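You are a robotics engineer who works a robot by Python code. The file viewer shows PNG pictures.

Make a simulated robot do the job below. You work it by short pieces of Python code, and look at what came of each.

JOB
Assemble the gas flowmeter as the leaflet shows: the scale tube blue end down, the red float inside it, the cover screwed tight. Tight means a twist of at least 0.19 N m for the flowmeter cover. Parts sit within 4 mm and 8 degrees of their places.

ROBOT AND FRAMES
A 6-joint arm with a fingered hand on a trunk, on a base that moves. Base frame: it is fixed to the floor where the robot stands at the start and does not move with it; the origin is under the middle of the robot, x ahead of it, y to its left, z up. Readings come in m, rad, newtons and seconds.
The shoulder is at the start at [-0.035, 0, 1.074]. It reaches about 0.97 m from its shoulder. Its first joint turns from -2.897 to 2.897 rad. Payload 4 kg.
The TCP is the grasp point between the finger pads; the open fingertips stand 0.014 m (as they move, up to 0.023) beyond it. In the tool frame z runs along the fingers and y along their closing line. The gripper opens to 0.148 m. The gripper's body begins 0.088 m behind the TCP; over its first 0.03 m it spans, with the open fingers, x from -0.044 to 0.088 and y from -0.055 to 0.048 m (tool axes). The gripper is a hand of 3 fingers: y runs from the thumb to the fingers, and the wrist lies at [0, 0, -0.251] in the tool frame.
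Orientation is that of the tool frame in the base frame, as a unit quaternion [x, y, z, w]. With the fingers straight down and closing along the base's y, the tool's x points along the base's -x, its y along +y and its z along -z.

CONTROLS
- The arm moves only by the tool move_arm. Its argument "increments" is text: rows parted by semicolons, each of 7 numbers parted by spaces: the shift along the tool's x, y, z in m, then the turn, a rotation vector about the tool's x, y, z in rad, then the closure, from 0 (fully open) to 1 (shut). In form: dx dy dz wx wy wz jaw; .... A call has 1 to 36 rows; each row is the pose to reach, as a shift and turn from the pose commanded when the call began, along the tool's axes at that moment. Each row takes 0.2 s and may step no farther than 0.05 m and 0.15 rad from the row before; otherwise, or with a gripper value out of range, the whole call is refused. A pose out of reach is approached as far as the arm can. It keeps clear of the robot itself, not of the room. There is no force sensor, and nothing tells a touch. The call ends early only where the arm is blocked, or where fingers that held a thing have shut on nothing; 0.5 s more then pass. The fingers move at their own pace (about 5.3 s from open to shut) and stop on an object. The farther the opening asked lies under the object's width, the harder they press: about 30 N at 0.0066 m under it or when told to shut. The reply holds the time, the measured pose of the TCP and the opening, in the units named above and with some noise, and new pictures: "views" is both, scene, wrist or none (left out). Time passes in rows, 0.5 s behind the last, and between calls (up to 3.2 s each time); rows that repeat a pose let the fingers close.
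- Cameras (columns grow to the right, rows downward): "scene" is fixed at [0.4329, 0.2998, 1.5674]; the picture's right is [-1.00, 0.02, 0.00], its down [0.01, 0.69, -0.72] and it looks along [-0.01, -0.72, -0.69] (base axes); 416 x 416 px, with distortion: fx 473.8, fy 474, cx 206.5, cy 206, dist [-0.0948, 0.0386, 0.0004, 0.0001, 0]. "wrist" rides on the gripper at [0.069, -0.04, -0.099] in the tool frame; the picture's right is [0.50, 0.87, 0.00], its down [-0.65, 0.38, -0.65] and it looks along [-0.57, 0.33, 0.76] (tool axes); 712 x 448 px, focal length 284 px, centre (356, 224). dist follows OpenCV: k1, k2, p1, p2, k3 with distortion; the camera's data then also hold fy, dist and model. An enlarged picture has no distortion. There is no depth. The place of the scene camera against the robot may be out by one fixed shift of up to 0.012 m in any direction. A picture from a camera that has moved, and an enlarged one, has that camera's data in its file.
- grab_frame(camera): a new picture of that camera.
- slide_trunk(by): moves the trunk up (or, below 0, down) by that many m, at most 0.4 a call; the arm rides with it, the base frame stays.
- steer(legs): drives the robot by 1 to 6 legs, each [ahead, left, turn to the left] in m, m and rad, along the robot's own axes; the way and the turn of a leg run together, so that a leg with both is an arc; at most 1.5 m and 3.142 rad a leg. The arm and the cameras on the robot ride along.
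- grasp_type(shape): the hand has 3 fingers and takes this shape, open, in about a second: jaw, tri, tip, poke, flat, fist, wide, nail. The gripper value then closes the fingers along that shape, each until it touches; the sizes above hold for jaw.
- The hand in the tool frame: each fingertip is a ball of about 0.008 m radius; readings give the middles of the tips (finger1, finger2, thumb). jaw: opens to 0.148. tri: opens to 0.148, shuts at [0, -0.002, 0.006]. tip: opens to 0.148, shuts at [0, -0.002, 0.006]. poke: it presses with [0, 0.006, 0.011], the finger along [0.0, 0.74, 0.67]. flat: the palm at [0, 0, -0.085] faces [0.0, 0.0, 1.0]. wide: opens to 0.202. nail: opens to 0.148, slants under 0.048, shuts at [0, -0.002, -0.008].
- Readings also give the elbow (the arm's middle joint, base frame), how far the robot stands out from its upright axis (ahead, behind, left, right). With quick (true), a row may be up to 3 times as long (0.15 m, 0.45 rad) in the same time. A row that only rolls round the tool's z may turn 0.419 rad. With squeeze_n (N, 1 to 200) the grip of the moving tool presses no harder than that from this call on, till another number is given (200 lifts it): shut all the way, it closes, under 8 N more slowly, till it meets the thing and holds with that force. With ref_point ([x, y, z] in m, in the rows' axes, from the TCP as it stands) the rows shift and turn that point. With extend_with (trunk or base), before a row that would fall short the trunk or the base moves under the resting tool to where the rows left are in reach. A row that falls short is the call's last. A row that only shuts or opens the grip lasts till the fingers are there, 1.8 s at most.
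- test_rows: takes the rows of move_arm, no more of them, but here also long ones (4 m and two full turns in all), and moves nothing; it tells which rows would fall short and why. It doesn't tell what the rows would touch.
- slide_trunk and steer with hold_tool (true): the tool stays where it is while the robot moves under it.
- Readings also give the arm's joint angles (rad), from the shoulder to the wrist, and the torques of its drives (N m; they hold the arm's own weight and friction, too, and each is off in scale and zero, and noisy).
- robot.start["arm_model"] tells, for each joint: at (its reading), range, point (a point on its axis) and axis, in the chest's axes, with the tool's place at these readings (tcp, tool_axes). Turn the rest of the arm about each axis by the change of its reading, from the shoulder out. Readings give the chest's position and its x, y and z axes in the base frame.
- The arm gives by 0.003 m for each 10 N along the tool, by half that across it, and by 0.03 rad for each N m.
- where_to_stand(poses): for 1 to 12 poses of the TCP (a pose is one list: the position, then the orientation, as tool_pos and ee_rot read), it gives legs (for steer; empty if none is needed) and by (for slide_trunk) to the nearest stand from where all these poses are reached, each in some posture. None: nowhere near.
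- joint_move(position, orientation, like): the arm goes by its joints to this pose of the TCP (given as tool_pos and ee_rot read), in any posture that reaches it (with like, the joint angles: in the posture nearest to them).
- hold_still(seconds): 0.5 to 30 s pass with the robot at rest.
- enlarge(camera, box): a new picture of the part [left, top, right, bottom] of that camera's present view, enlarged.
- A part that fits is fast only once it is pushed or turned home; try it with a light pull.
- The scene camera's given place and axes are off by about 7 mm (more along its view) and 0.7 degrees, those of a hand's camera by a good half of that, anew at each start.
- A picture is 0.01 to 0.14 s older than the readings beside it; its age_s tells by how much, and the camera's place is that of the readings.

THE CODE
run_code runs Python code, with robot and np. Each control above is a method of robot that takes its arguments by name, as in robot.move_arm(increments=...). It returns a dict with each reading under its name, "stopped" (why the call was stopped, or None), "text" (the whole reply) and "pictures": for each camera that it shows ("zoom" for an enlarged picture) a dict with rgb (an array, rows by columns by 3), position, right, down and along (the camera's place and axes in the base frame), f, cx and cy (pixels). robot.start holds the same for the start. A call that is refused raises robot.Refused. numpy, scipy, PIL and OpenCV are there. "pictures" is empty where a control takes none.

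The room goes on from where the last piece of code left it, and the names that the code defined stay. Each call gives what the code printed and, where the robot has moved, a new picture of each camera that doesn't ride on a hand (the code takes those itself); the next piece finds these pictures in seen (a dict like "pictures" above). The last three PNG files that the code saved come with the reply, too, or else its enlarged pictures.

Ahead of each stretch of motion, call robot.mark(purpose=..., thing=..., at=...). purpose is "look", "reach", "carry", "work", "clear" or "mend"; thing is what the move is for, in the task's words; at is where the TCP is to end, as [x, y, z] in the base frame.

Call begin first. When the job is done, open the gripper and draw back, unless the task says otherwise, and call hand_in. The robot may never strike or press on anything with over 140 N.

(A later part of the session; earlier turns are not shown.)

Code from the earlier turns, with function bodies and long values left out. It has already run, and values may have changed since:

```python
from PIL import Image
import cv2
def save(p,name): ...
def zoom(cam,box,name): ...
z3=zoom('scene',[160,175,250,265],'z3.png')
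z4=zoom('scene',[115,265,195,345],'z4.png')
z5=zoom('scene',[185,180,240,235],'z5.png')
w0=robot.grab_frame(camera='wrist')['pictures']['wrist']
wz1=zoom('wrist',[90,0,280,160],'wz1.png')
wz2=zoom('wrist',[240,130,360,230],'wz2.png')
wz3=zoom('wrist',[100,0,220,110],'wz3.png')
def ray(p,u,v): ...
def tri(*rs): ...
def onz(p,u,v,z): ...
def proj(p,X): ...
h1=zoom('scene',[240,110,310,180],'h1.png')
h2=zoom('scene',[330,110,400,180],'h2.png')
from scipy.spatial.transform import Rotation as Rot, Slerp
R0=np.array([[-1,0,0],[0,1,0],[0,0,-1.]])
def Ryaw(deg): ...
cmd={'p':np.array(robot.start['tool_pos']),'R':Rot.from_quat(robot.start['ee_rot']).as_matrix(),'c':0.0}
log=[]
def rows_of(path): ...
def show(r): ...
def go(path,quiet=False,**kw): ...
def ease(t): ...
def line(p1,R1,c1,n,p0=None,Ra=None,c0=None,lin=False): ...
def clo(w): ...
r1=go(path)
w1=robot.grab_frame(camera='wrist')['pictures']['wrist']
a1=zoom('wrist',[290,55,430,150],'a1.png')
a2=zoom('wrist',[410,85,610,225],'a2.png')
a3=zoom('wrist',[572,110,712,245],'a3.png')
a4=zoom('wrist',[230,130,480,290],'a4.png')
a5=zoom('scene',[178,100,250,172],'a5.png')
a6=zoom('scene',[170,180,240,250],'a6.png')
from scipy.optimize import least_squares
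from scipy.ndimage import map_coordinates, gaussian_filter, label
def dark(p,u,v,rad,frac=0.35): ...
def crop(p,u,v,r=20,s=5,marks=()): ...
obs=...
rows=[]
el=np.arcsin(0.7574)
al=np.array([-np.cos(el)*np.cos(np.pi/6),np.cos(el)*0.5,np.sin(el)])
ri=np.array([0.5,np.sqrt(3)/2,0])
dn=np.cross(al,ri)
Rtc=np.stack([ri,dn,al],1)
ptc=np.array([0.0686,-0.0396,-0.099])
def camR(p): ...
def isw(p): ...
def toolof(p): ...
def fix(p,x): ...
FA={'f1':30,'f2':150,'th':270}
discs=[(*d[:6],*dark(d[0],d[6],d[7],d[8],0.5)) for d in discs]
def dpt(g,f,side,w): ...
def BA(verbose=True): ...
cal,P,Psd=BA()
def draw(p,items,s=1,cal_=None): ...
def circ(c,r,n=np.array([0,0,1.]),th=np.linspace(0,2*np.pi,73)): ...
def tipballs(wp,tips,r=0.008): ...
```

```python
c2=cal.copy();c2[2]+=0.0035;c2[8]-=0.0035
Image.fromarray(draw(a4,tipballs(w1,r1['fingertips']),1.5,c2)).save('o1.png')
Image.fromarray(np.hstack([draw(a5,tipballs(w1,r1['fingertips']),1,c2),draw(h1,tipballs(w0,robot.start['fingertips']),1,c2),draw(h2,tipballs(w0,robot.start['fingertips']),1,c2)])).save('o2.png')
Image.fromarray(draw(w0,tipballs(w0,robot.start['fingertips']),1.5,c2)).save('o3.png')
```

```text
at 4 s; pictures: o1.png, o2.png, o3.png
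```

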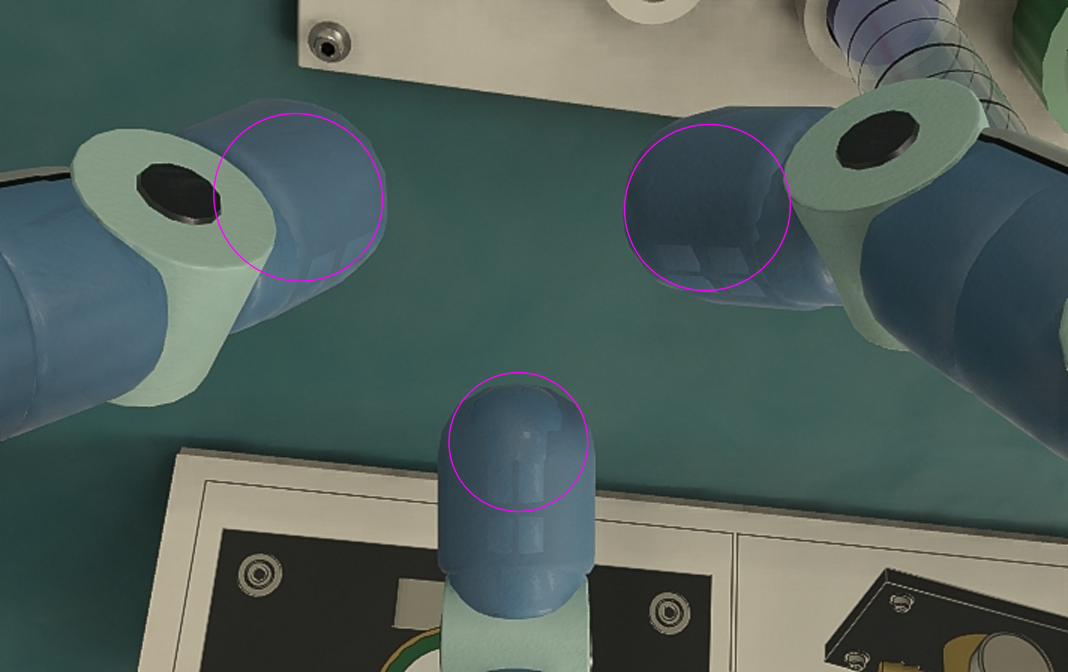

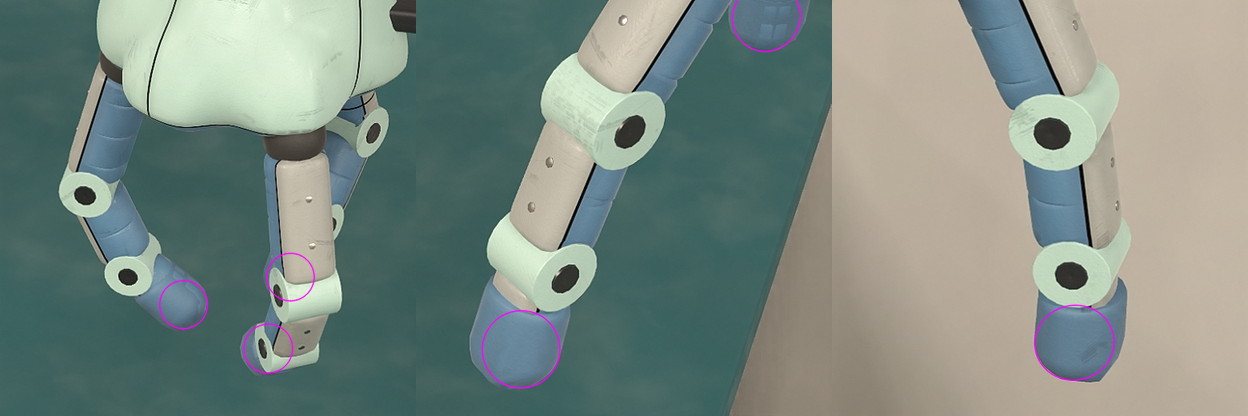

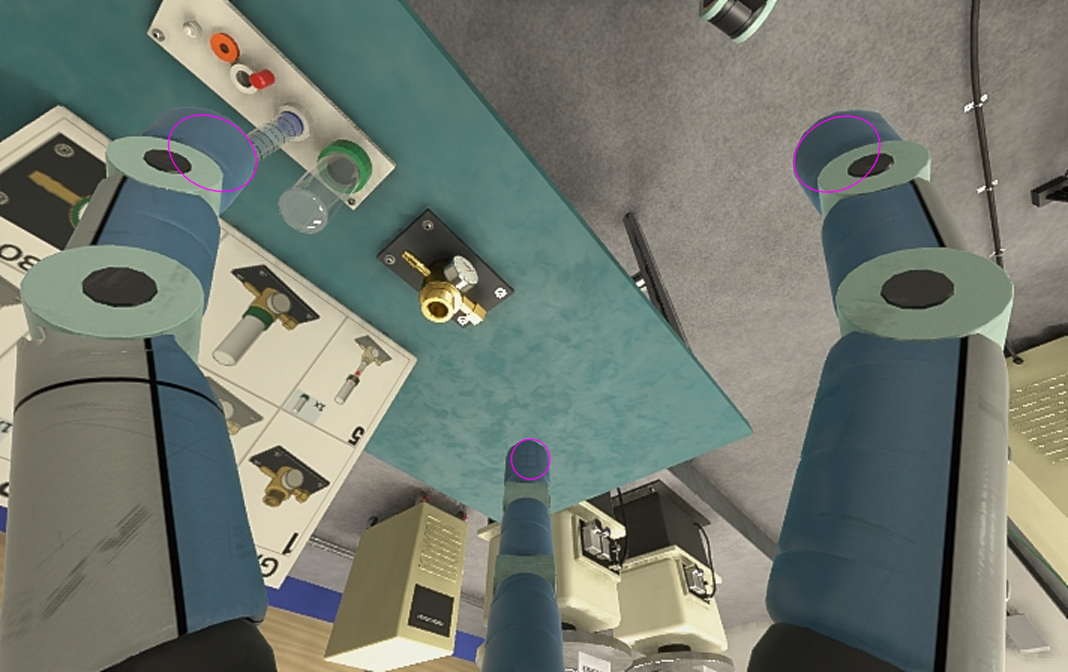

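```python
cal=c2.copy();P={k:v-[0,0,0.0035] for k,v in P.items()}
def edges(p,X,Xo,rng=5,sig=0.8):
    q=fix(p,cal);uv=proj(q,X);n=Xo if Xo.shape[1]==2 else None
    im=[gaussian_filter(p['rgb'][...,c].astype(float),sig) for c in range(3)]
    s=np.arange(-rng,rng+0.01,0.25);pp=uv[:,None,:]+n[:,None,:]*s[None,:,None]
    v=np.stack([map_coordinates(i,[pp[...,1]-0.5,pp[...,0]-0.5],order=1,mode='nearest') for i in im],-1)
    g=np.linalg.norm(gaussian_filter(v,(0,2,0),order=(0,1,0)),axis=-1);k=g.argmax(1)
    H,W=im[0].shape
    ok=(k>0)&(k<len(s)-1)&(g.max(1)>0.6)&(uv[:,0]>rng)&(uv[:,0]<W-rng)&(uv[:,1]>rng)&(uv[:,1]<H-rng)
    return pp[np.arange(len(k)),k],ok
def normals(q,X,X2):
    t=proj(q,X2)-proj(q,X);t/=np.linalg.norm(t,axis=1)[:,None];return np.stack([t[:,1],-t[:,0]],1)
def fitcurves(fun,x0,rngs=(6,4,2.5,2),prior=None,verbose=True):
    # fun(x)-> list of (pic, function(t)->3D pts, t)
    x=np.array(x0,float)
    for rng in rngs:
        data=[]
        for p,f,t in fun(x):
            q=fix(p,cal);n=normals(q,f(t),f(t+1e-4));e,ok=edges(p,f(t),n,rng);data.append((q,n,e,ok))
        def res(y):
            r=[((proj(q,f(t))-e)*n).sum(1)[ok] for (p,f,t),(q,n,e,ok) in zip(fun(y),data)]
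            if prior is not None: r.append((y-np.array(x0))/np.array(prior))
            return np.concatenate(r)
        s=least_squares(res,x,x_scale=0.001,loss='cauchy',f_scale=0.6);x=s.x
    if verbose: print('  fit',np.round(x,5).tolist(),'med',np.round(np.median(abs(s.fun)),2),'n',len(s.fun))
    return x
def arc(p,c,r,a0=0,a1=360,n=(0,0,1.),m=60):
    # angles measured from the direction toward the camera
    d=fix(p,cal)['position']-np.array(c);b=np.arctan2(d[1],d[0])
    return (p,lambda t:circ(c,r,n,t),b+np.radians(np.linspace(a0,a1,m)))
def side(p,c,r,h0,h1,sg,n=(0,0,1.),m=25):
    n=np.array(n,float);n/=np.linalg.norm(n);d=fix(p,cal)['position']-np.array(c);d-=n*(d@n);D=np.linalg.norm(d);d/=D
    o=np.array(c)+d*r*r/D+sg*np.cross(n,d)*r*np.sqrt(1-r*r/D/D)
    return (p,lambda t:o+np.outer(t,n),np.linspace(h0,h1,m))
def overlay(p,curves,s=1): return draw(p,[('poly',f(t)) for pp,f,t in curves if pp is p],s)
def sealfun(x):
    out=[]
    for p in (z5,wz3,a1,a6):
        out+= [arc(p,[x[0],x[1],x[2]],x[3]),arc(p,[x[0],x[1],x[4]],x[3],-10,80,m=20)]
    return out
xs=fitcurves(sealfun,[*P['seal'],0.0098,P['seal'][2]-0.005])
def floatfun(x):
    out=[]
    for p in (z5,wz3,a1,a6):
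        c=[x[0],x[1],x[4]]
        out+= [arc(p,[x[0],x[1],x[2]],x[5]),arc(p,[x[0],x[1],x[6]],x[3],-100,100),arc(p,c,x[3],-80,80,m=20),side(p,c,x[3],0.002,0.018,1),side(p,c,x[3],0.002,0.018,-1)]
    return out
xf=fitcurves(floatfun,[*P['float top'],0.006,P['float top'][2]-0.021,0.0045,P['float top'][2]-0.0015])
def bodyfun(x):
    out=[]
    for p in (z4,wz2,a3):
        out+= [arc(p,x[:3],x[3]),arc(p,x[:3],x[4])]
    return out
xb=fitcurves(bodyfun,[*P['body top'],0.0165,0.0115])
def cupfun(x):
    return [a for p in (z5,wz3,a1) for a in (arc(p,x[:3],x[3]),arc(p,x[:3],x[4]))]
xc=fitcurves(cupfun,[*P['cup'],0.0105,0.0063])
cs=sealfun(xs)+floatfun(xf)+bodyfun(xb)+cupfun(xc)
Image.fromarray(np.hstack([overlay(z5,cs,2),overlay(z4,cs,2)])).save('o1.png')
Image.fromarray(overlay(a1,cs,2)).save('o2.png');Image.fromarray(np.hstack([overlay(wz2,cs,2)[400:,400:900],overlay(a3,cs,2)[400:,900:]])).save('o3.png')
```

```text
fit [0.40133, -0.41687, 0.87181, 0.01003, 0.86687] med 0.25 n 317
  fit [0.40659, -0.38321, 0.88906, 0.0059, 0.86823, 0.00451, 0.88725] med 0.26 n 753
  fit [0.51943, -0.16913, 0.93368, 0.01656, 0.01199] med 0.29 n 335
  fit [0.4154, -0.39759, 0.87595, 0.01105, 0.00653] med 0.25 n 329
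at 4 s; pictures: o1.png, o2.png, o3.png
```

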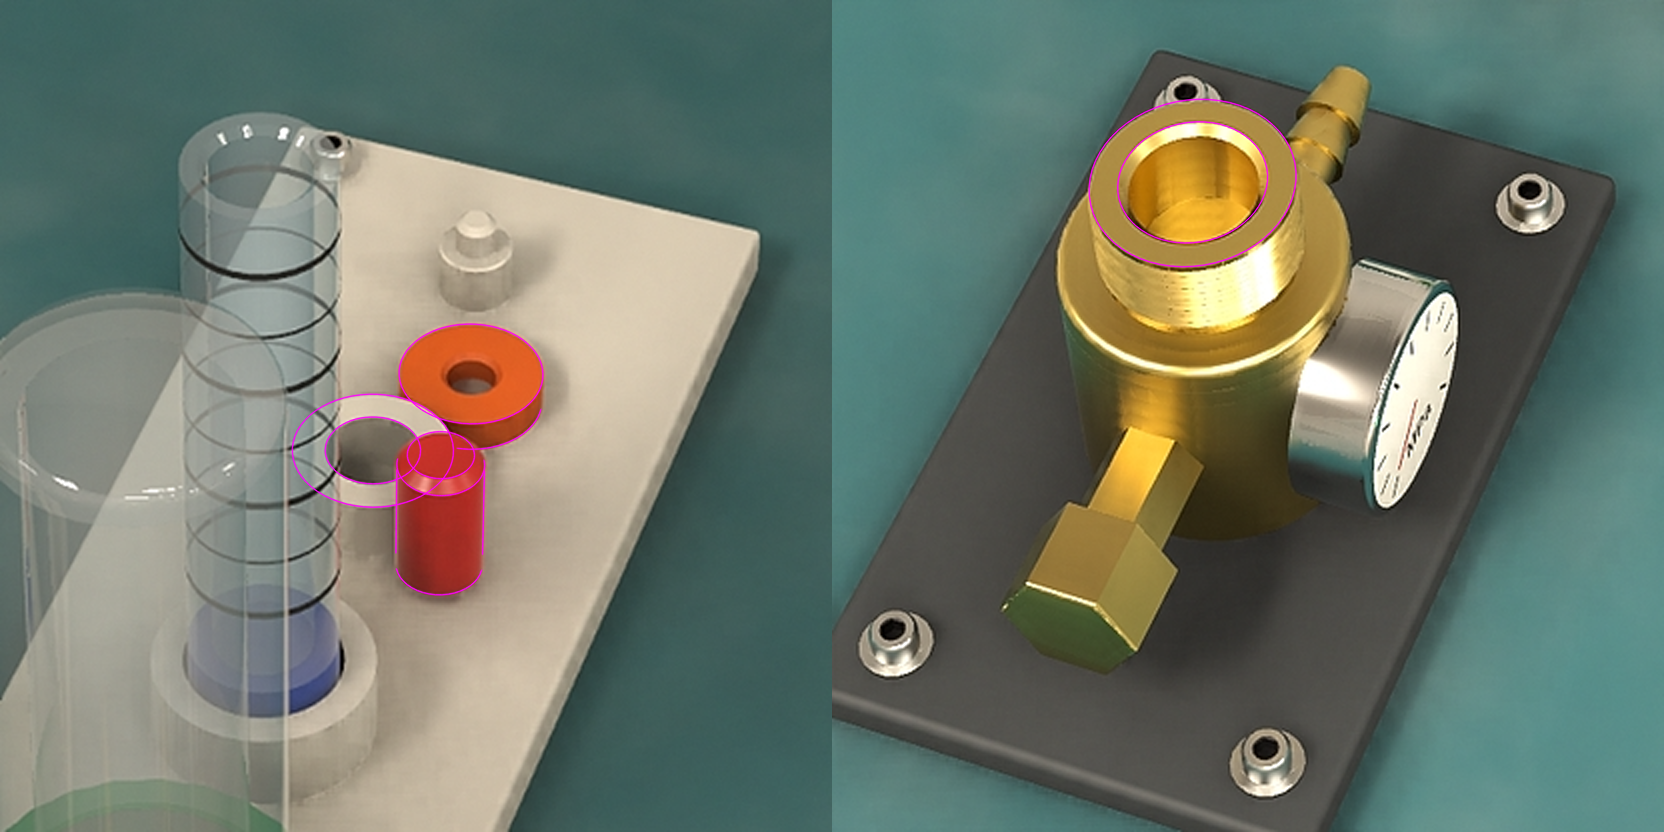

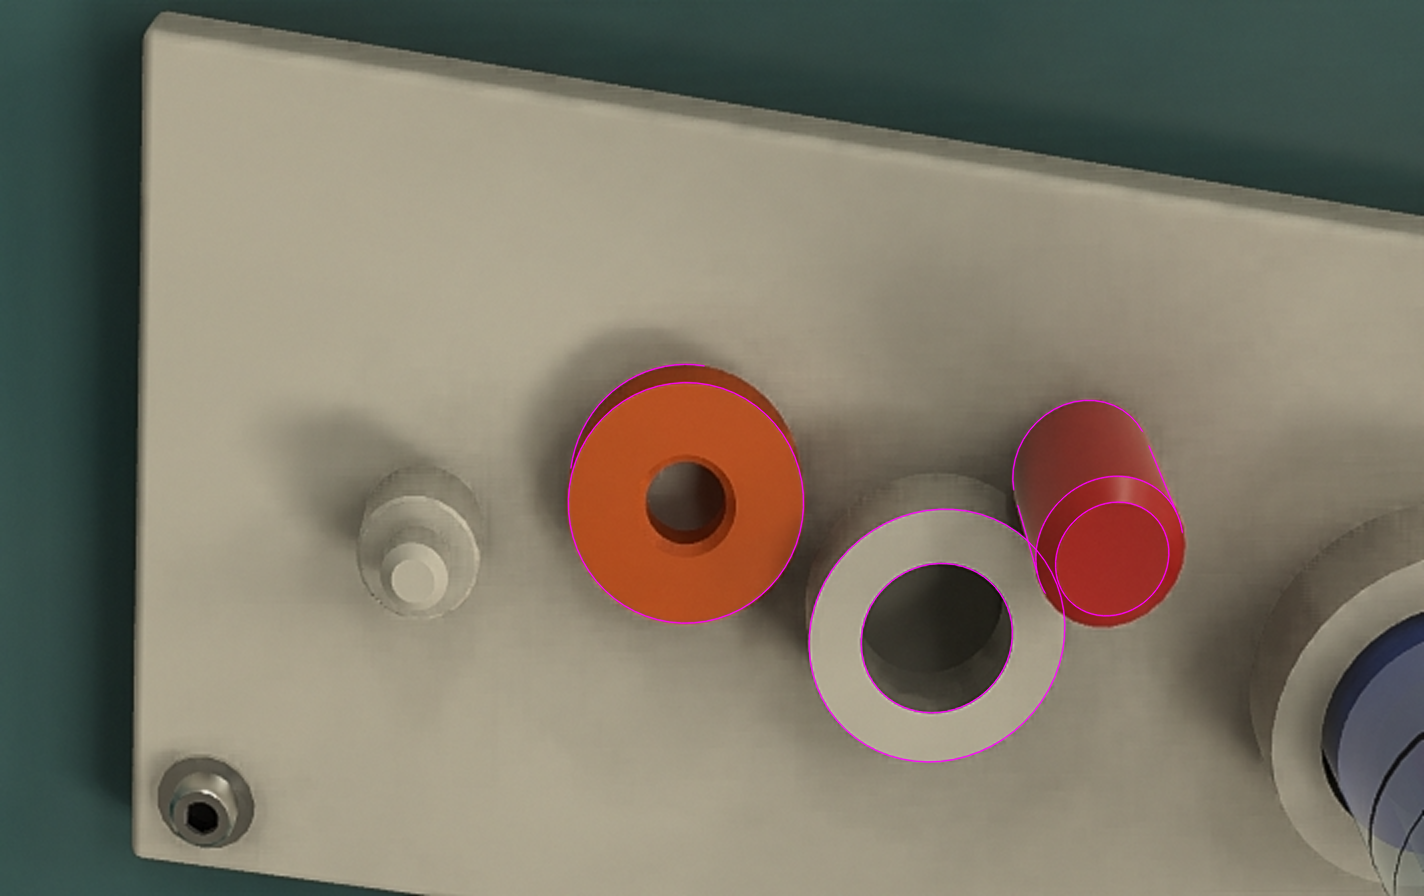

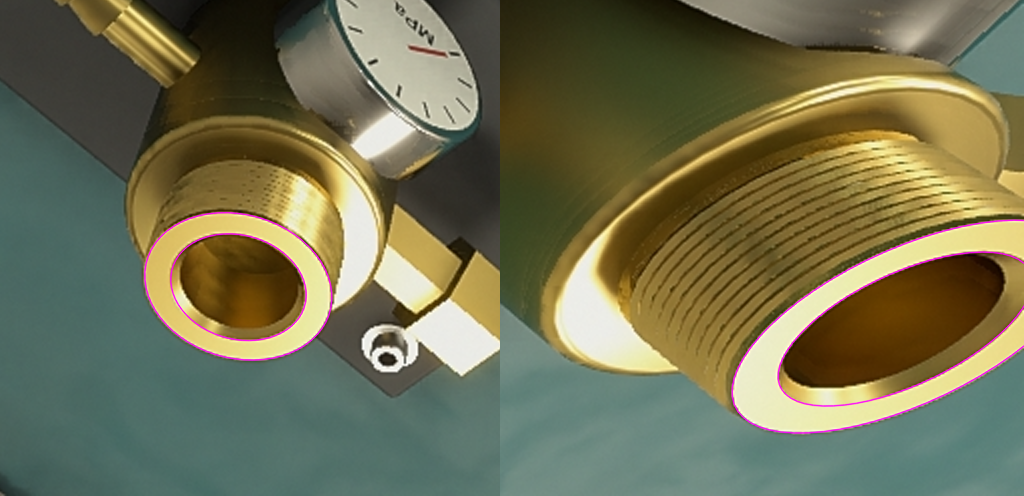

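```python
cmd['p']=cmd['p']+[0.0009,0.0001,0.0003]
r2=go(line([0.4008,-0.4168,0.906],Ryaw(-40.2),0.797,8))
w2=robot.grab_frame(camera='wrist')['pictures']['wrist']
def st(w):
    t,R=toolof(w);print('tool by camera',t,'err',t-cmd['p'],'rot',Rot.from_matrix(R@R0.T).as_rotvec(degrees=True),'rot err',Rot.from_matrix(R@cmd['R'].T).as_rotvec(degrees=True));return t,R
st(w2)
b1=zoom('wrist',[230,100,480,260],'b1.png')
b2=zoom('scene',[178,150,250,222],'b2.png')
save(w2,'w2.png')
```

```text
stopped None | t 6.5 pos [0.4019, -0.4179, 0.9072] rot [0.345, 0.939, -0.001, 0.003] w 0.0288
 cmd [ 0.4008 -0.4168  0.906 ]  err [ 0.0011 -0.0011  0.0012]  rot err [-0.0039 -0.0049 -0.0026]
 tips [[0.0204, 0.012, 0.0058], [-0.0201, 0.012, 0.0058], [0.0002, -0.0239, 0.0063]]
 q [0.789, 0.661, 0.0, 1.363, 0.143, 0.997, -1.726] tau [2.61, -20.46, -0.53, -7.62, 0.17, 0.08, -0.1] base [-0.0014, -0.0014, -0.001] chest [-0.0635, -0.0004, 1.0799]
tool by camera [ 0.4008 -0.418   0.9057] err [ 0.     -0.0012 -0.0003] rot [ -0.0986  -0.3894 -40.2395] rot err [-0.2218 -0.3251 -0.0397]
at 6 s; pictures: scene, b1.png, b2.png, w2.png
```

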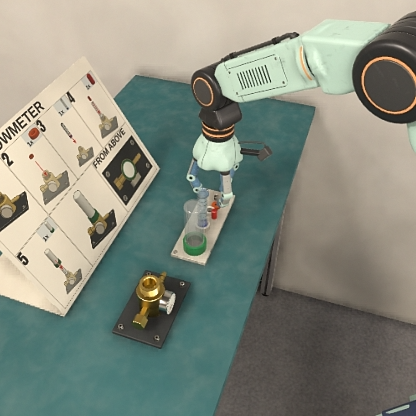

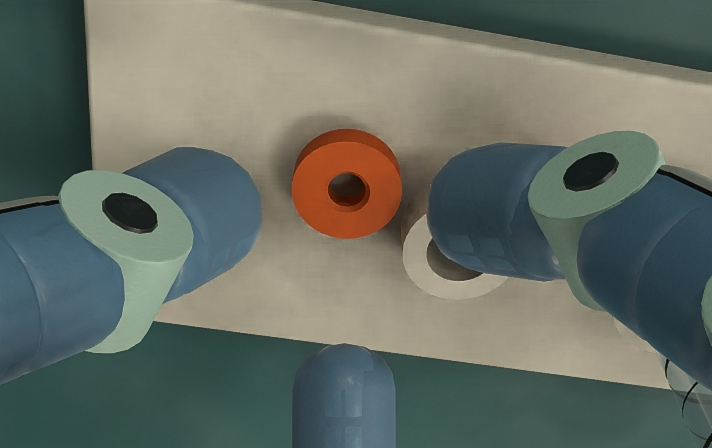

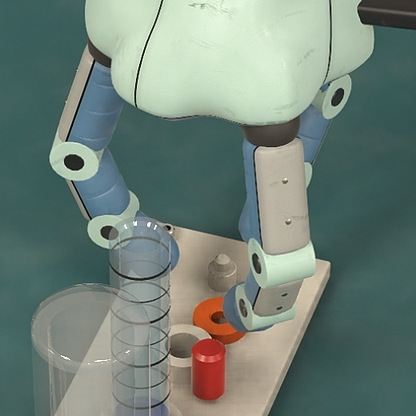

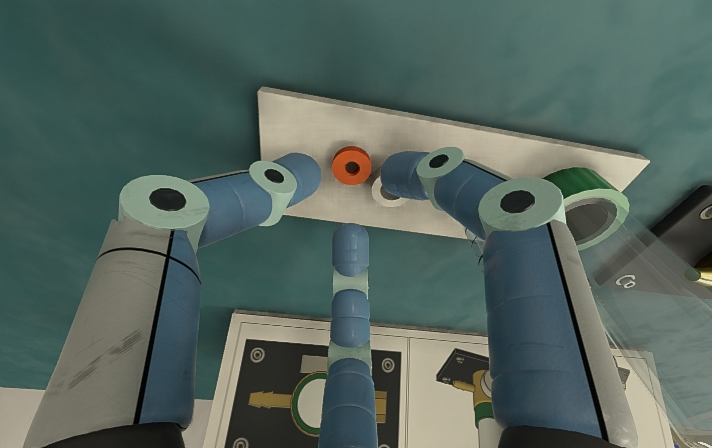

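```python
def sealfun1(p): return lambda x:[arc(p,x[:3],0.01),arc(p,[x[0],x[1],x[2]-0.005],0.01,-70,70,m=20)]
print(fitcurves(sealfun1(b1),xs[:3],prior=[1,1,0.00002])-xs[:3])
print(fitcurves(sealfun1(b1),xs[:3])-xs[:3])
cs=sealfun1(b1)(xs[:3])+[arc(b1,xc[:3],xc[3])]
it=[('poly',f(t)) for _,f,t in cs]+tipballs(w2,r2['fingertips'])
Image.fromarray(draw(b1,it,2)).save('o1.png')
Image.fromarray(draw(b2,it,2)).save('o2.png')
# discs seen by both cameras
for nm,(a,b) in {'f1 d':((b1,*dark(b1,590,171,40,0.5)),None),'th d':((b1,*dark(b1,130,212,40,0.5)),None),'f2 m':((b2,*dark(b2,74,162,17,0.5)),None),'f1 m':((b2,*dark(b2,257,264,14,0.5)),None),'f1 d2':((b2,*dark(b2,242,306,12,0.5)),None),'th m':((b2,*dark(b2,337,97,14,0.5)),None)}.items():
    f=nm[:2];sd={'f1 d':-1,'th d':1,'f2 m':-1,'f1 m':1,'f1 d2':1,'th m':1}[nm];w=0.0085 if 'd' in nm[2:] else 0.0089
    t,R=toolof(w2);o,d=ray(fix(a[0],cal),a[1],a[2]);o=R.T@(o-t);d=R.T@d
    an=np.radians(FA[f]);e=np.array([np.cos(an),np.sin(an),0]);tt=np.array([-np.sin(an),np.cos(an),0])
    X=o+d*(sd*w-o@tt)/(d@tt);print(nm,X@e,X[2])
# relative rotation check with SIFT on w1,w2
sift=cv2.SIFT_create(contrastThreshold=0.02)
def match(p,q,maskp=None,maskq=None):
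    kp,dp=sift.detectAndCompute(cv2.cvtColor(p['rgb'],cv2.COLOR_RGB2GRAY),maskp);kq,dq=sift.detectAndCompute(cv2.cvtColor(q['rgb'],cv2.COLOR_RGB2GRAY),maskq)
    ms=cv2.BFMatcher().knnMatch(dp,dq,k=2)
    return [(np.array(kp[a.queryIdx].pt)+0.25,np.array(kq[a.trainIdx].pt)+0.25) for a,b in ms if a.distance<0.7*b.distance]
for a,b in match(w1,w2):
    if np.linalg.norm(a-b)>25:
        X,e=tri(ray(fix(w1,cal),*a),ray(fix(w2,cal),*b))
        if e[0]<0.003: print(a.round(),b.round(),X,(proj(fix(w2,cal),X)[0]-b).round(2))
```

```text
fit [0.40151, -0.41822, 0.87182] med 0.27 n 83
[ 0.0002 -0.0013  0.    ]
  fit [0.40094, -0.41808, 0.87294] med 0.13 n 80
[-0.0004 -0.0012  0.0011]
f1 d 0.03930568228819266 -0.009419635684329755
th d 0.033565573590128545 -0.014109921256408905
f2 m 0.051870056207641305 -0.039089410719147843
f1 m 0.05108702760516628 -0.03870716163086685
f1 d2 0.04004509432649586 -0.007908386462497363
th m 0.05321219063502425 -0.03947425418143946
[273. 242.] [237. 319.] [ 0.5291 -0.5427  0.8701] [0.44 0.11]
[284. 260.] [251. 345.] [ 0.5443 -0.5317  0.8866] [0.74 0.15]
[284. 260.] [251. 345.] [ 0.5443 -0.5317  0.8866] [0.74 0.15]
[290. 268.] [259. 356.] [ 0.5511 -0.5254  0.894 ] [0.67 0.12]
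[290. 268.] [259. 356.] [ 0.5511 -0.5254  0.894 ] [0.67 0.12]
[291. 296.] [259. 399.] [ 0.5682 -0.5256  0.9209] [-0.04 -0.  ]
[307.  65.] [268.  99.] [ 0.3626 -0.4477  0.8704] [1.55 1.66]
[307.  65.] [268.  99.] [ 0.3626 -0.4477  0.8704] [1.55 1.66]
[314. 309.] [288. 418.] [ 0.5803 -0.5024  0.9315] [1.13 0.11]
[324. 278.] [303. 371.] [ 0.5666 -0.49    0.9024] [1.12 0.12]
[324. 278.] [303. 371.] [ 0.5666 -0.49    0.9024] [1.12 0.12]
[394. 270.] [396. 357.] [ 0.5889 -0.4119  0.8864] [ 1.17 -0.05]
[396. 268.] [399. 354.] [ 0.5882 -0.409   0.8846] [ 1.04 -0.05]
[427. 285.] [440. 378.] [ 0.6075 -0.3763  0.8998] [ 1.   -0.09]
[427. 285.] [440. 378.] [ 0.6075 -0.3763  0.8998] [ 1.   -0.09]
[440. 290.] [456. 383.] [ 0.616  -0.3619  0.9022] [ 0.97 -0.11]
[441. 280.] [457. 370.] [ 0.6106 -0.3585  0.8931] [ 1.75 -0.19]
[455. 319.] [477. 426.] [ 0.6349 -0.3509  0.9304] [ 1.08 -0.09]
[532. 108.] [621. 170.] [ 0.4319 -0.276   0.8655] [-0.24  0.2 ]
[567. 135.] [659. 203.] [ 0.4658 -0.2374  0.8597] [-0.24  0.17]
at 6 s; pictures: o1.png, o2.png
```

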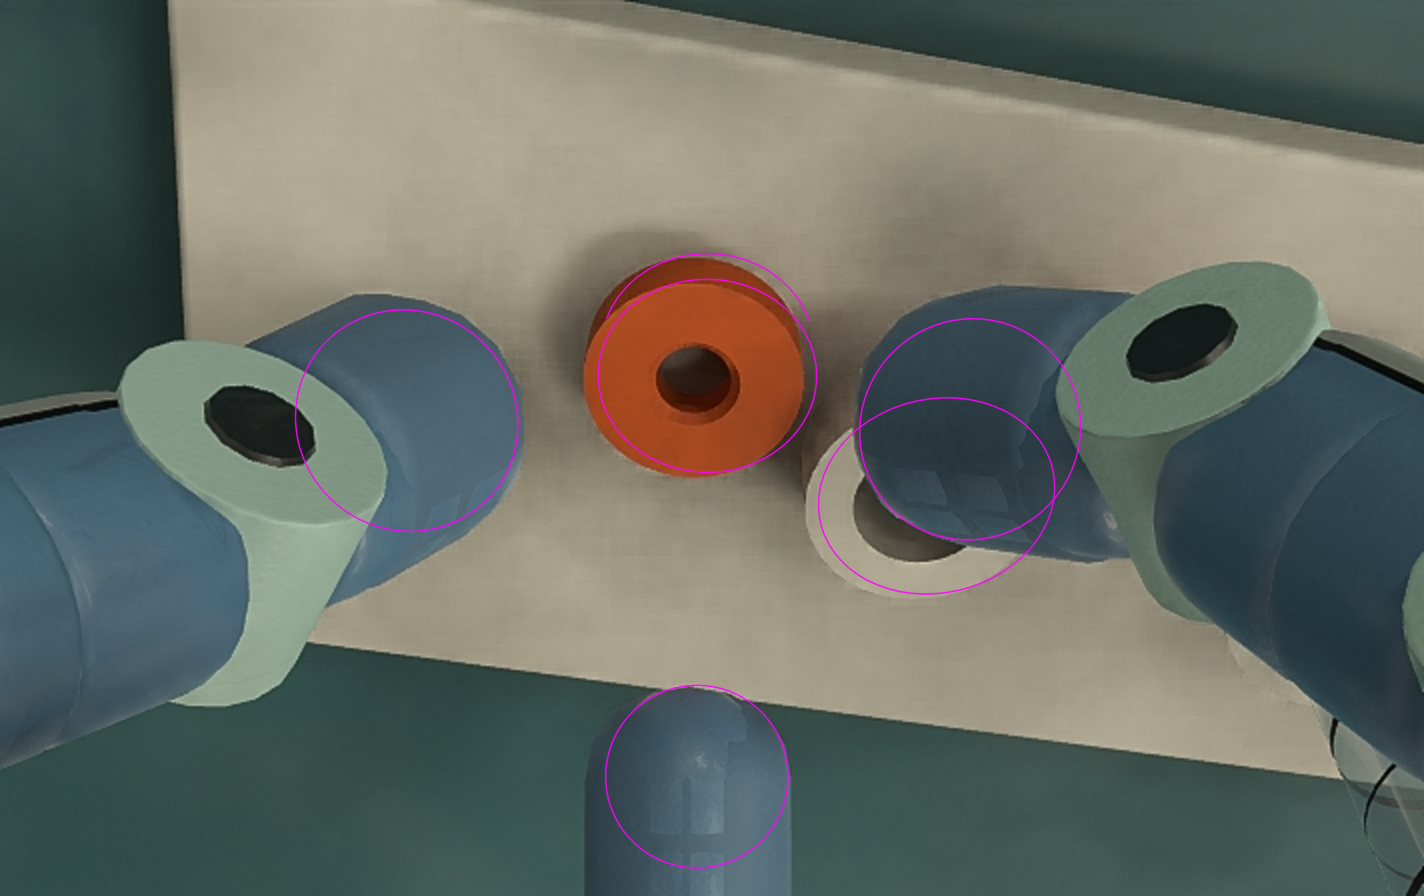

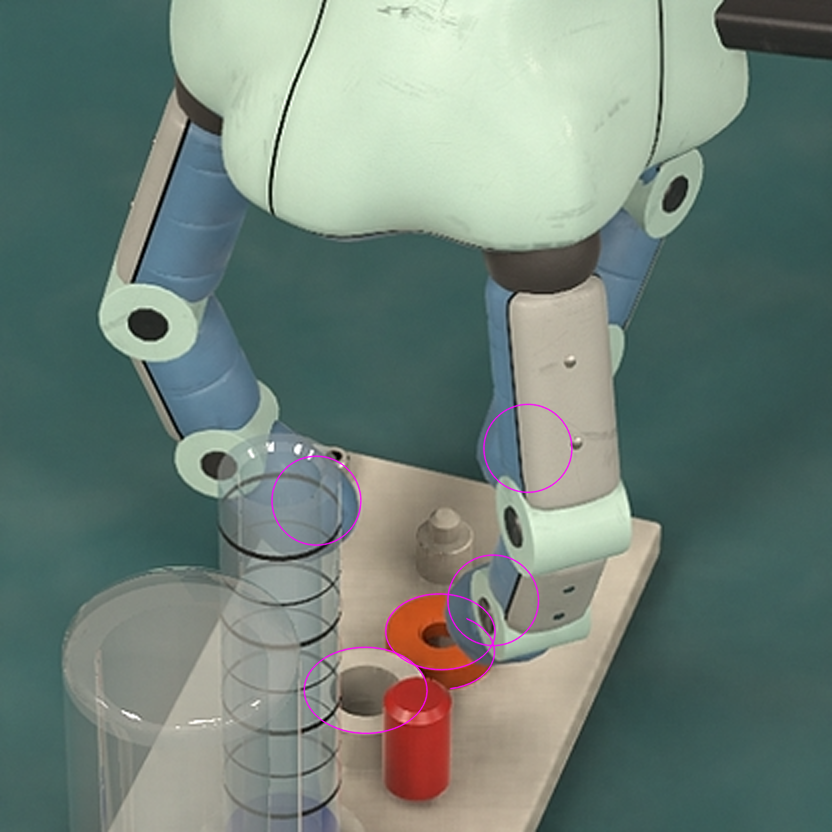

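```python
views={}
def vkey(p): return tuple(np.round(np.r_[p['position'],p['right']],4))
def reg(p,pos=None,R=None):
    views[vkey(p)]={'p':np.array(cmd['p'] if pos is None else pos),'R':(cmd['R'] if R is None else R).copy(),'d':np.zeros(6)}
off=np.array([0.0009,0.0001,0.0003])
reg(w0,np.array(robot.start['tool_pos'])+off,Rot.from_quat(robot.start['ee_rot']).as_matrix());reg(w1,log[0][0]['p']+off,log[0][0]['R']);reg(w2)
def toolv(p,d=None):
    v=views[vkey(p)];d=v['d'] if d is None else d
    return v['p']+d[:3],Rot.from_rotvec(d[3:]).as_matrix()@v['R']
def fix(p,x,d=None):
    q=dict(p)
    if isw(p):
        t,Rt=toolv(p,d);q['position']=t+Rt@(ptc+x[0:3]);R=Rt@Rtc@Rot.from_rotvec(x[3:6]).as_matrix()
    else:
        q['position']=p['position']+x[6:9];R=camR(p)@Rot.from_rotvec(x[9:12]).as_matrix()
    q['right'],q['down'],q['along']=R.T
    return q
def tipballs(wp,tips,r=0.008):
    t,R=toolv(wp);return [('ball',t+R@np.array(k),r) for k in tips]
xx=fitcurves(sealfun1(b1),xs[:3]);print(xx-xs[:3])
def centre_obs(p,fun,x0):
    x=fitcurves(fun,x0,verbose=False);return (p,*proj(fix(p,cal),x[:3])[0])
obs['seal']=[centre_obs(p,(lambda p:lambda x:[arc(p,x[:3],0.01)])(p),xs[:3]) for p in (z5,wz3,a1,b1)]
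obs['body top']=[centre_obs(p,(lambda p:lambda x:[arc(p,x[:3],xb[3]),arc(p,x[:3],xb[4])])(p),xb[:3]) for p in (z4,wz2,a3)]
obs['cup']=[centre_obs(p,(lambda p:lambda x:[arc(p,x[:3],xc[3]),arc(p,x[:3],xc[4])])(p),xc[:3]) for p in (z5,wz3,a1)]
obs['float top']=[centre_obs(p,(lambda p:lambda x:[arc(p,x[:3],xf[5])])(p),xf[:3]) for p in (z5,wz3,a1)]
b3=zoom('wrist',[560,200,700,320],'b3.png')
b4=zoom('wrist',[220,300,430,448],'b4.png')
for k in ('seal','body top','cup','float top'): print(k,[np.round(o[1:],1) for o in obs[k]])
```

```text
fit [0.40086, -0.4168, 0.87304] med 0.01 n 80
[-0.0005  0.0001  0.0012]
seal [array([235.7, 186.9]), array([311.4, 130.7]), array([343. , 253.3]), array([346.8, 192.3])]
body top [array([180.7,  92. ]), array([318.8, 344.1]), array([651.7, 365.7])]
cup [array([186.8, 225.4]), array([367.6, 215.4]), array([468.4, 319.8])]
float top [array([220.6, 227.7]), array([399.3, 223.6]), array([556.2, 280.1])]
at 6 s; pictures: b3.png, b4.png
```

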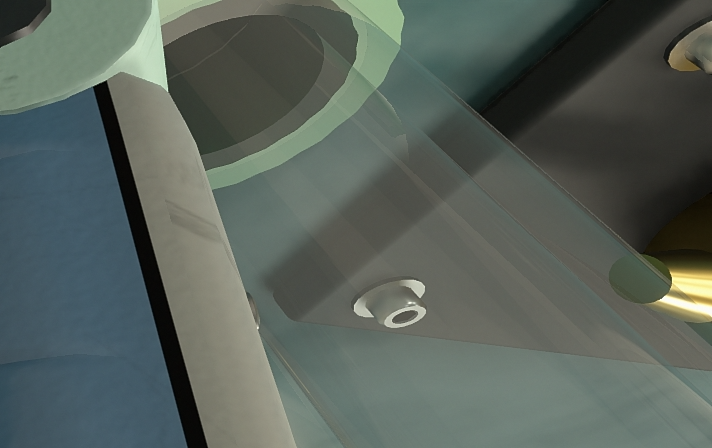

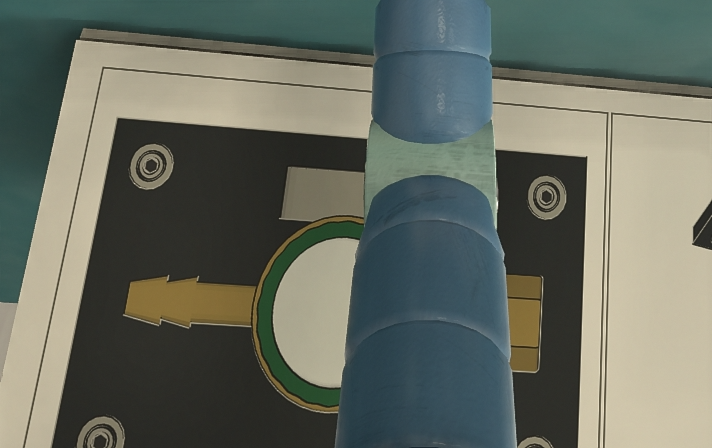

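```python
b5=zoom('scene',[92,130,162,210],'b5.png')
for a,b in (((a4,173.5,383.5),(b4,151.5,165.5)),((a4,446,408.5),(b4,546.5,197.5)),((w1,280,328.5),(b4,100,439))):
    X,e=tri(ray(fix(a[0],cal),*a[1:]),ray(fix(b[0],cal),*b[1:]));print(X,e,proj(fix(b5,cal),X),proj(fix(w0,cal),X))
```

```text
[ 0.5536 -0.5277  0.8901] [np.float64(0.00016710456044008803), np.float64(0.00016710456044021177)] [[314.554  184.9037]] [[ 42.3755 101.7021]]
[ 0.5911 -0.4201  0.8916] [np.float64(0.00033984581154704053), np.float64(0.0003398458115469439)] [[200.862  351.6524]] [[128.7496 159.194 ]]
[ 0.5902 -0.5427  0.9445] [np.float64(0.00028130918487149337), np.float64(0.0002813091848713613)] [[219.8858  63.5485]] [[ -3.8551 135.0973]]
at 6 s; pictures: b5.png
```

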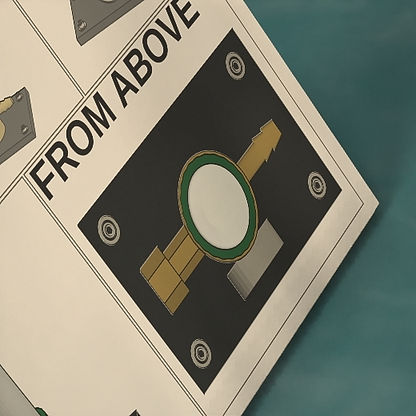

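```python
def bright(p,u,v,rad):
    g=p['rgb'].astype(float).mean(2);yy,xx=np.mgrid[0:g.shape[0],0:g.shape[1]]
    m=((xx-u)**2+(yy-v)**2<=rad**2);lo=np.percentile(g[m],15);hi=np.percentile(g[m],92)
    b=m&(g>(lo+hi)/2);h=cv2.convexHull(np.stack([xx[b],yy[b]],1).astype(np.float32));M=cv2.moments(h)
    return p,M['m10']/M['m00']+0.5,M['m01']/M['m00']+0.5
obs['L1']=[bright(a4,173.5,383.5,19),bright(b4,151.5,165.5,30),bright(b5,317,185,17),bright(w0,43,99.5,8)]
obs['L2']=[bright(a4,446,408.5,19),bright(b4,546.5,197.5,28),bright(b5,201,354,18)]
obs['L3']=[bright(w1,280,328.5,9),bright(b5,235,66,17)]
obs['b2']=obs['b2'][:2]+[(b3,405,317.3)]
print([[np.round(o[1:],1).tolist() for o in obs[k]] for k in ('L1','L2','L3')])
discs=discs[:17]+[(*d[:6],*dark(d[0],d[6],d[7],d[8],0.5)) for d in [(b1,w2,'e','f1','d',-1,590,171,40),(b1,w2,'et','th','d',1,130,212,40),(w2,w2,'et','th','m',1,167,200,26),(w2,w2,'e','f1','m',-1,517,201,26),(b2,w2,'e','f2','m',-1,74,162,17),(b2,w2,'e','f1','m',1,257,264,14),(b2,w2,'e','f1','d',1,242,306,12),(b2,w2,'et','th','m',1,337,97,14)]]
def BA(verbose=True):
    names=list(obs);gk=sorted({(d[2],d[4]) for d in discs});vk=list(views)
    X0=[tri(*[ray(fix(o[0],cal),*o[1:]) for o in obs[k]])[0] for k in names]
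    g0=[[0.06 if k[0]=='o' else 0.04,-0.01 if k[1]=='d' else -0.035] for k in gk]
    ng=len(gk);nv=len(vk)
    x0=np.r_[cal,0.009,0.009,np.zeros(6*nv+6),np.ravel(g0),np.ravel(X0)];i1=14+6*nv+6;i2=i1+2*ng
    def res(x,pr=False):
        r=list((x[0:3]-[0,0,0.0037])/[0.004,0.004,0.0002])+list(x[3:6]/0.005)+list(x[6:9]/0.008)+list(x[9:12]/0.009)
        D=x[14:i1].reshape(-1,6);G=x[i1:i2].reshape(-1,2);X=x[i2:].reshape(-1,3)
        r+=list(D[-1]/[0.0001,0.0001,0.0001,0.001,0.001,0.002])+list(np.ravel((D[:-1]-D[-1])/[0.0003,0.0003,0.0003,0.001,0.001,0.003]))
        dd=lambda p:D[vk.index(vkey(p))] if isw(p) else None
        cache={}
        def F(p):
            if id(p) not in cache: cache[id(p)]=fix(p,x,dd(p))
            return cache[id(p)]
        for k,Xk in zip(names,X):
            es=[proj(F(p),Xk)[0]-[u,v] for p,u,v in obs[k]]
            if pr: print(k,Xk,np.round(es,1).tolist())
            r+=list(np.ravel(es)/0.4)
        for p,wp,s_,f,j,sd,u,v in discs:
            t,R=toolv(wp,dd(wp));e=proj(F(p),t+R@dpt(G[gk.index((s_,j))],f,sd,x[12 if j=='d' else 13]))[0]-[u,v]
            if pr: print(s_,f,j,G[gk.index((s_,j))],np.round(e,1))
            r+=list(e/0.8)
        z=[X[names.index(k)][2] for k in ('b1','b2','b3','b4')];r+=list((z-np.mean(z))/0.0001)
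        r.append((X[names.index('screw far')][2]-X[names.index('screw near')][2])/0.0001)
        return np.array(r)
    s=least_squares(res,x0,x_scale=0.001,loss='soft_l1')
    if verbose: res(s.x,True)
    sd=np.sqrt(np.diag(np.linalg.inv(s.jac.T@s.jac)))
    print('cal',s.x[:14],'\nsd',sd[:14],'cost',s.cost);D=s.x[14:i1].reshape(-1,6);print(D)
    for k,d in zip(vk,D): views[k]['d']=d
    return s.x[:12],dict(zip(names,s.x[i2:].reshape(-1,3)))
cal,P=BA()
```

```text
[[[173.2, 383.3], [151.5, 166.6], [316.9, 185.2], [43.2, 99.4]], [[446.4, 408.9], [546.9, 197.6], [200.7, 353.8]], [[280.5, 327.1], [235.2, 66.1]]]
screw far [ 0.4199 -0.4657  0.8724] [[-0.0, 0.5], [0.0, 0.1], [-0.2, -0.0]]
screw near [ 0.4836 -0.2915  0.8724] [[-0.1, -0.4], [-0.1, -0.1], [0.2, -0.0]]
b1 [ 0.4688 -0.2125  0.8738] [[-0.1, -0.0], [-0.0, -0.2], [0.1, 0.1]]
b2 [ 0.5307 -0.235   0.8738] [[-0.1, 0.0], [0.0, -0.1], [-0.0, -0.1]]
b3 [ 0.5083 -0.1038  0.8738] [[0.1, 0.1], [-0.2, 0.0]]
b4 [ 0.5702 -0.1263  0.8738] [[0.4, 0.1], [-0.4, 1.2]]
seal [ 0.4014 -0.4166  0.873 ] [[-0.0, -0.1], [0.0, 0.3], [-0.1, -0.1], [-0.0, -0.0]]
float top [ 0.4067 -0.383   0.8902] [[-0.1, -0.2], [0.5, -0.9], [0.0, 0.1]]
peg top [ 0.4    -0.4396  0.8812] [[0.6, 0.8], [-0.3, -0.1], [0.1, 0.2]]
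cup [ 0.4154 -0.3974  0.877 ] [[-0.1, -0.1], [0.0, 0.1], [-0.0, -0.1]]
body top [ 0.5195 -0.1695  0.9347] [[-0.4, -0.3], [0.3, -0.2], [0.0, -0.0]]
L1 [ 0.552  -0.5259  0.8922] [[-0.0, -0.2], [-0.1, 0.1], [-0.0, 0.1], [-0.1, 1.0]]
L2 [ 0.5908 -0.4192  0.8925] [[-0.0, -0.2], [-0.0, 0.1], [-0.1, 0.0]]
L3 [ 0.5824 -0.5372  0.948 ] [[0.1, -0.1], [-0.0, -0.1]]
o th d [ 0.0779 -0.0167] [2.5 0.4]
o th m [ 0.0663 -0.0484] [-1. -0.]
o f1 d [ 0.0779 -0.0167] [ 1.1 -0.2]
o f1 m [ 0.0663 -0.0484] [-0.4  0.1]
o f2 m [ 0.0663 -0.0484] [-0.   0.1]
o f2 d [ 0.0779 -0.0167] [0.2 0.1]
o f1 m [ 0.0663 -0.0484] [-0.5  0.1]
o f1 d [ 0.0779 -0.0167] [ 0.3 -0. ]
ct th d [ 0.0344 -0.0155] [ 0. -0.]
c f1 d [ 0.0383 -0.0103] [-0.2  0.5]
ct th m [ 0.0546 -0.0423] [ 0.5 -0.2]
c f1 m [ 0.0518 -0.0414] [-0.1  0.1]
c f2 m [ 0.0518 -0.0414] [-0.5  0.1]
c f2 d [ 0.0383 -0.0103] [-0.9  0.2]
c f1 m [ 0.0518 -0.0414] [0.8 0.2]
c f1 d [ 0.0383 -0.0103] [0.3 0.5]
ct th m [ 0.0546 -0.0423] [ 0.5 -0.8]
e f1 d [ 0.0392 -0.0095] [ 0.  -0.3]
et th d [ 0.0333 -0.0145] [-0. -0.]
et th m [ 0.053  -0.0418] [ 0.3 -0.3]
e f1 m [ 0.0515 -0.0411] [ 0.2 -0.3]
e f2 m [ 0.0515 -0.0411] [0.3 0.2]
e f1 m [ 0.0515 -0.0411] [ 0.2 -0.4]
e f1 d [ 0.0392 -0.0095] [-0.3 -0.7]
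et th m [ 0.053  -0.0418] [-0.1 -1.1]
cal [-0.0043  0.0046  0.0037 -0.0024  0.0032 -0.0029 -0.0005  0.0015 -0.0024
 -0.0091 -0.0042 -0.0035  0.0083  0.0089] 
sd [0.0002 0.0002 0.0002 0.0014 0.0014 0.0013 0.0011 0.0011 0.001  0.001
 0.0011 0.002  0.0002 0.0001] cost 30.731690924667575
[[ 0.     -0.0001  0.0001  0.0001 -0.0013 -0.0033]
 [-0.     -0.0001  0.0001  0.0034  0.0017  0.0013]
 [ 0.      0.0003 -0.0002 -0.0011 -0.0013 -0.0031]
 [ 0.     -0.      0.      0.0001 -0.0004 -0.0009]]
at 6 s; pictures: none, as the robot has not moved
```

```python
xs=fitcurves(sealfun,xs+[0,0.0002,0.0012,0,0.0012]);xf=fitcurves(floatfun,xf+[0,0.0002,0.0012,0,0.0012,0,0.0012]);xb=fitcurves(bodyfun,xb+[0,-0.0003,0.001,0,0]);xc=fitcurves(cupfun,xc+[0,0,0.001,0,0])
def cyl_d(X,c,r,z0,z1):
    dr=np.hypot(X[:,0]-c[0],X[:,1]-c[1])-r;dz=np.maximum(z0-X[:,2],X[:,2]-z1)
    return np.where((dr>0)|(dz>0),np.hypot(np.maximum(dr,0),np.maximum(dz,0)),np.maximum(dr,dz))
def fingerpts(t,R,rt):
    out={};d=rt-0.0237
    for f,a in FA.items():
        ch=[(rt,0.006),(0.0392+d,-0.0095),(0.0515+d*0.8,-0.0411),(0.036,-0.085)] if f!='th' else [(rt,0.006),(0.0333+d,-0.0145),(0.053+d*0.8,-0.0418),(0.036,-0.085)]
        ch=np.array([dpt(g,f,0,0) for g in ch]);out[f]=t+np.vstack([np.linspace(ch[i],ch[i+1],20) for i in range(3)])@R.T
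    return out
OB={'cup':(xc,0.011,0.868,0.877),'float':(xf,0.006,0.868,0.8895),'peg':(P['peg top'],0.0052,0.868,0.8765),'pin':(P['peg top'],0.003,0.868,0.881),'tube':((0.4308,-0.356),0.0103,0.868,0.972)}
for yaw in (-42,-40,-38,-36):
  for rt in (0.0237,0.0172):
    F=fingerpts(np.array([0.4010,-0.4166,0.882]),Ryaw(yaw),rt)
    print(yaw,rt,{k:round(1000*(min(cyl_d(X,*o).min() for X in F.values())-0.008),1) for k,o in OB.items()})
```

```text
fit [0.40139, -0.41655, 0.87293, 0.01, 0.86802] med 0.24 n 316
  fit [0.4067, -0.38303, 0.8901, 0.0059, 0.86934, 0.00451, 0.88833] med 0.25 n 753
  fit [0.51954, -0.16957, 0.93469, 0.01656, 0.012] med 0.24 n 335
  fit [0.41544, -0.39736, 0.87704, 0.01101, 0.00651] med 0.0 n 330
-42 0.0237 {'cup': np.float64(3.0), 'float': np.float64(1.8), 'peg': np.float64(2.6), 'pin': np.float64(4.8), 'tube': np.float64(28.8)}
-42 0.0172 {'cup': np.float64(1.0), 'float': np.float64(1.8), 'peg': np.float64(1.4), 'pin': np.float64(3.6), 'tube': np.float64(28.8)}
-40 0.0237 {'cup': np.float64(3.7), 'float': np.float64(2.8), 'peg': np.float64(1.8), 'pin': np.float64(4.0), 'tube': np.float64(30.4)}
-40 0.0172 {'cup': np.float64(1.6), 'float': np.float64(2.8), 'peg': np.float64(0.8), 'pin': np.float64(3.0), 'tube': np.float64(30.4)}
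-38 0.0237 {'cup': np.float64(4.5), 'float': np.float64(3.9), 'peg': np.float64(1.1), 'pin': np.float64(3.3), 'tube': np.float64(32.0)}
-38 0.0172 {'cup': np.float64(2.1), 'float': np.float64(3.9), 'peg': np.float64(0.2), 'pin': np.float64(2.4), 'tube': np.float64(32.0)}
-36 0.0237 {'cup': np.float64(4.6), 'float': np.float64(4.9), 'peg': np.float64(0.3), 'pin': np.float64(2.5), 'tube': np.float64(33.6)}
-36 0.0172 {'cup': np.float64(2.2), 'float': np.float64(4.9), 'peg': np.float64(-0.4), 'pin': np.float64(1.7), 'tube': np.float64(33.6)}
at 6 s; pictures: none, as the robot has not moved
```

```python
def wrist(name=None):
    w=robot.grab_frame(camera='wrist')['pictures']['wrist'];reg(w)
    if name: save(w,name)
    return w
r3=go(line([0.4011,-0.4165,0.8822],Ryaw(-40.3),0.797,5))
w3=wrist();st(w3)
c1=zoom('wrist',[250,130,460,290],'c1.png')
c2_=zoom('scene',[180,165,250,235],'c2.png')
print(fitcurves(lambda x:[arc(c1,x[:3],0.01)],xs[:3])-xs[:3])
```

```text
stopped None | t 7.7 pos [0.4006, -0.4177, 0.8834] rot [0.344, 0.939, -0.001, 0.003] w 0.0289
 cmd [ 0.4011 -0.4165  0.8822]  err [-0.0005 -0.0012  0.0012]  rot err [-0.0039 -0.0049  0.001 ]
 tips [[0.0197, 0.0111, 0.0057], [-0.0201, 0.012, 0.0058], [0.0002, -0.0239, 0.0063]]
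 q [0.784, 0.693, 0.0, 1.377, 0.147, 0.951, -1.73] tau [2.44, -18.89, -0.54, -6.31, 0.23, -0.04, -0.15] base [-0.0014, -0.0014, -0.001] chest [-0.0636, -0.0003, 1.0799]
tool by camera [ 0.401  -0.4179  0.8834] err [-0.0001 -0.0014  0.0012] rot [ -0.1512  -0.4549 -40.2436] rot err [-0.2926 -0.3673  0.0562]
  fit [0.40157, -0.41667, 0.87249] med 0.03 n 60
[ 0.0002 -0.0001 -0.0004]
at 8 s; pictures: scene, c1.png, c2.png
```

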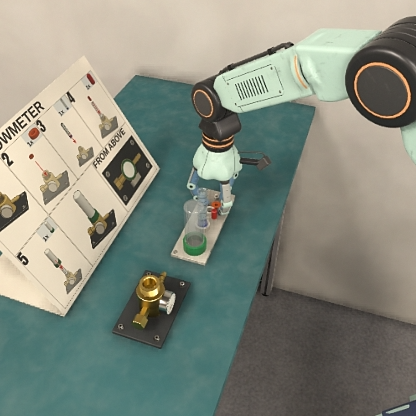

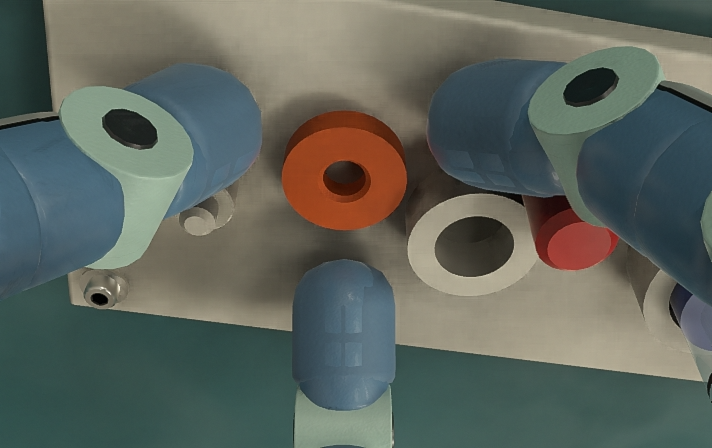

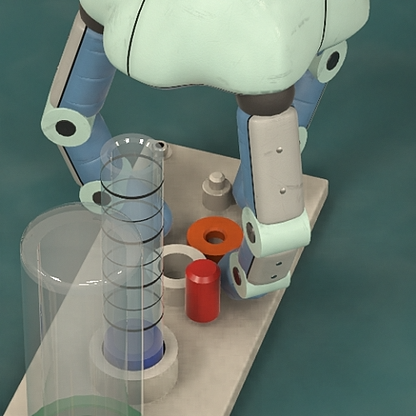

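```python
r4=go([(cmd['p'],cmd['R'],1.0)],squeeze_n=5)
w4=wrist();st(w4)
d1=zoom('wrist',[250,130,460,290],'d1.png')
d2=zoom('scene',[180,165,250,235],'d2.png')
print(fitcurves(lambda x:[arc(d1,x[:3],0.01)],xs[:3],rngs=(12,6,3,2))-xs[:3])
```

```text
stopped None | t 9.0 pos [0.4009, -0.4166, 0.8857] rot [0.344, 0.939, -0.002, 0.003] w 0.0119
 cmd [ 0.4011 -0.4165  0.8822]  err [-0.0002 -0.0001  0.0035]  rot err [-0.0058 -0.0043  0.001 ]
 tips [[0.0112, 0.0043, 0.0049], [-0.0101, 0.0056, 0.0052], [-0.0005, -0.0101, 0.005]]
 q [0.784, 0.691, 0.0, 1.377, 0.147, 0.951, -1.73] tau [2.81, -18.17, -0.5, -5.82, -0.03, 0.11, -0.09] base [-0.0014, -0.0014, -0.001] chest [-0.0637, -0.0, 1.0799]
tool by camera [ 0.4006 -0.4168  0.8845] err [-0.0005 -0.0003  0.0023] rot [ -0.0841  -0.3852 -40.289 ] rot err [-0.2073 -0.3258  0.0108]
  fit [0.39416, -0.41517, 0.88311] med 0.28 n 24
[-0.0072  0.0014  0.0102]
at 9 s; pictures: scene, d1.png, d2.png
```

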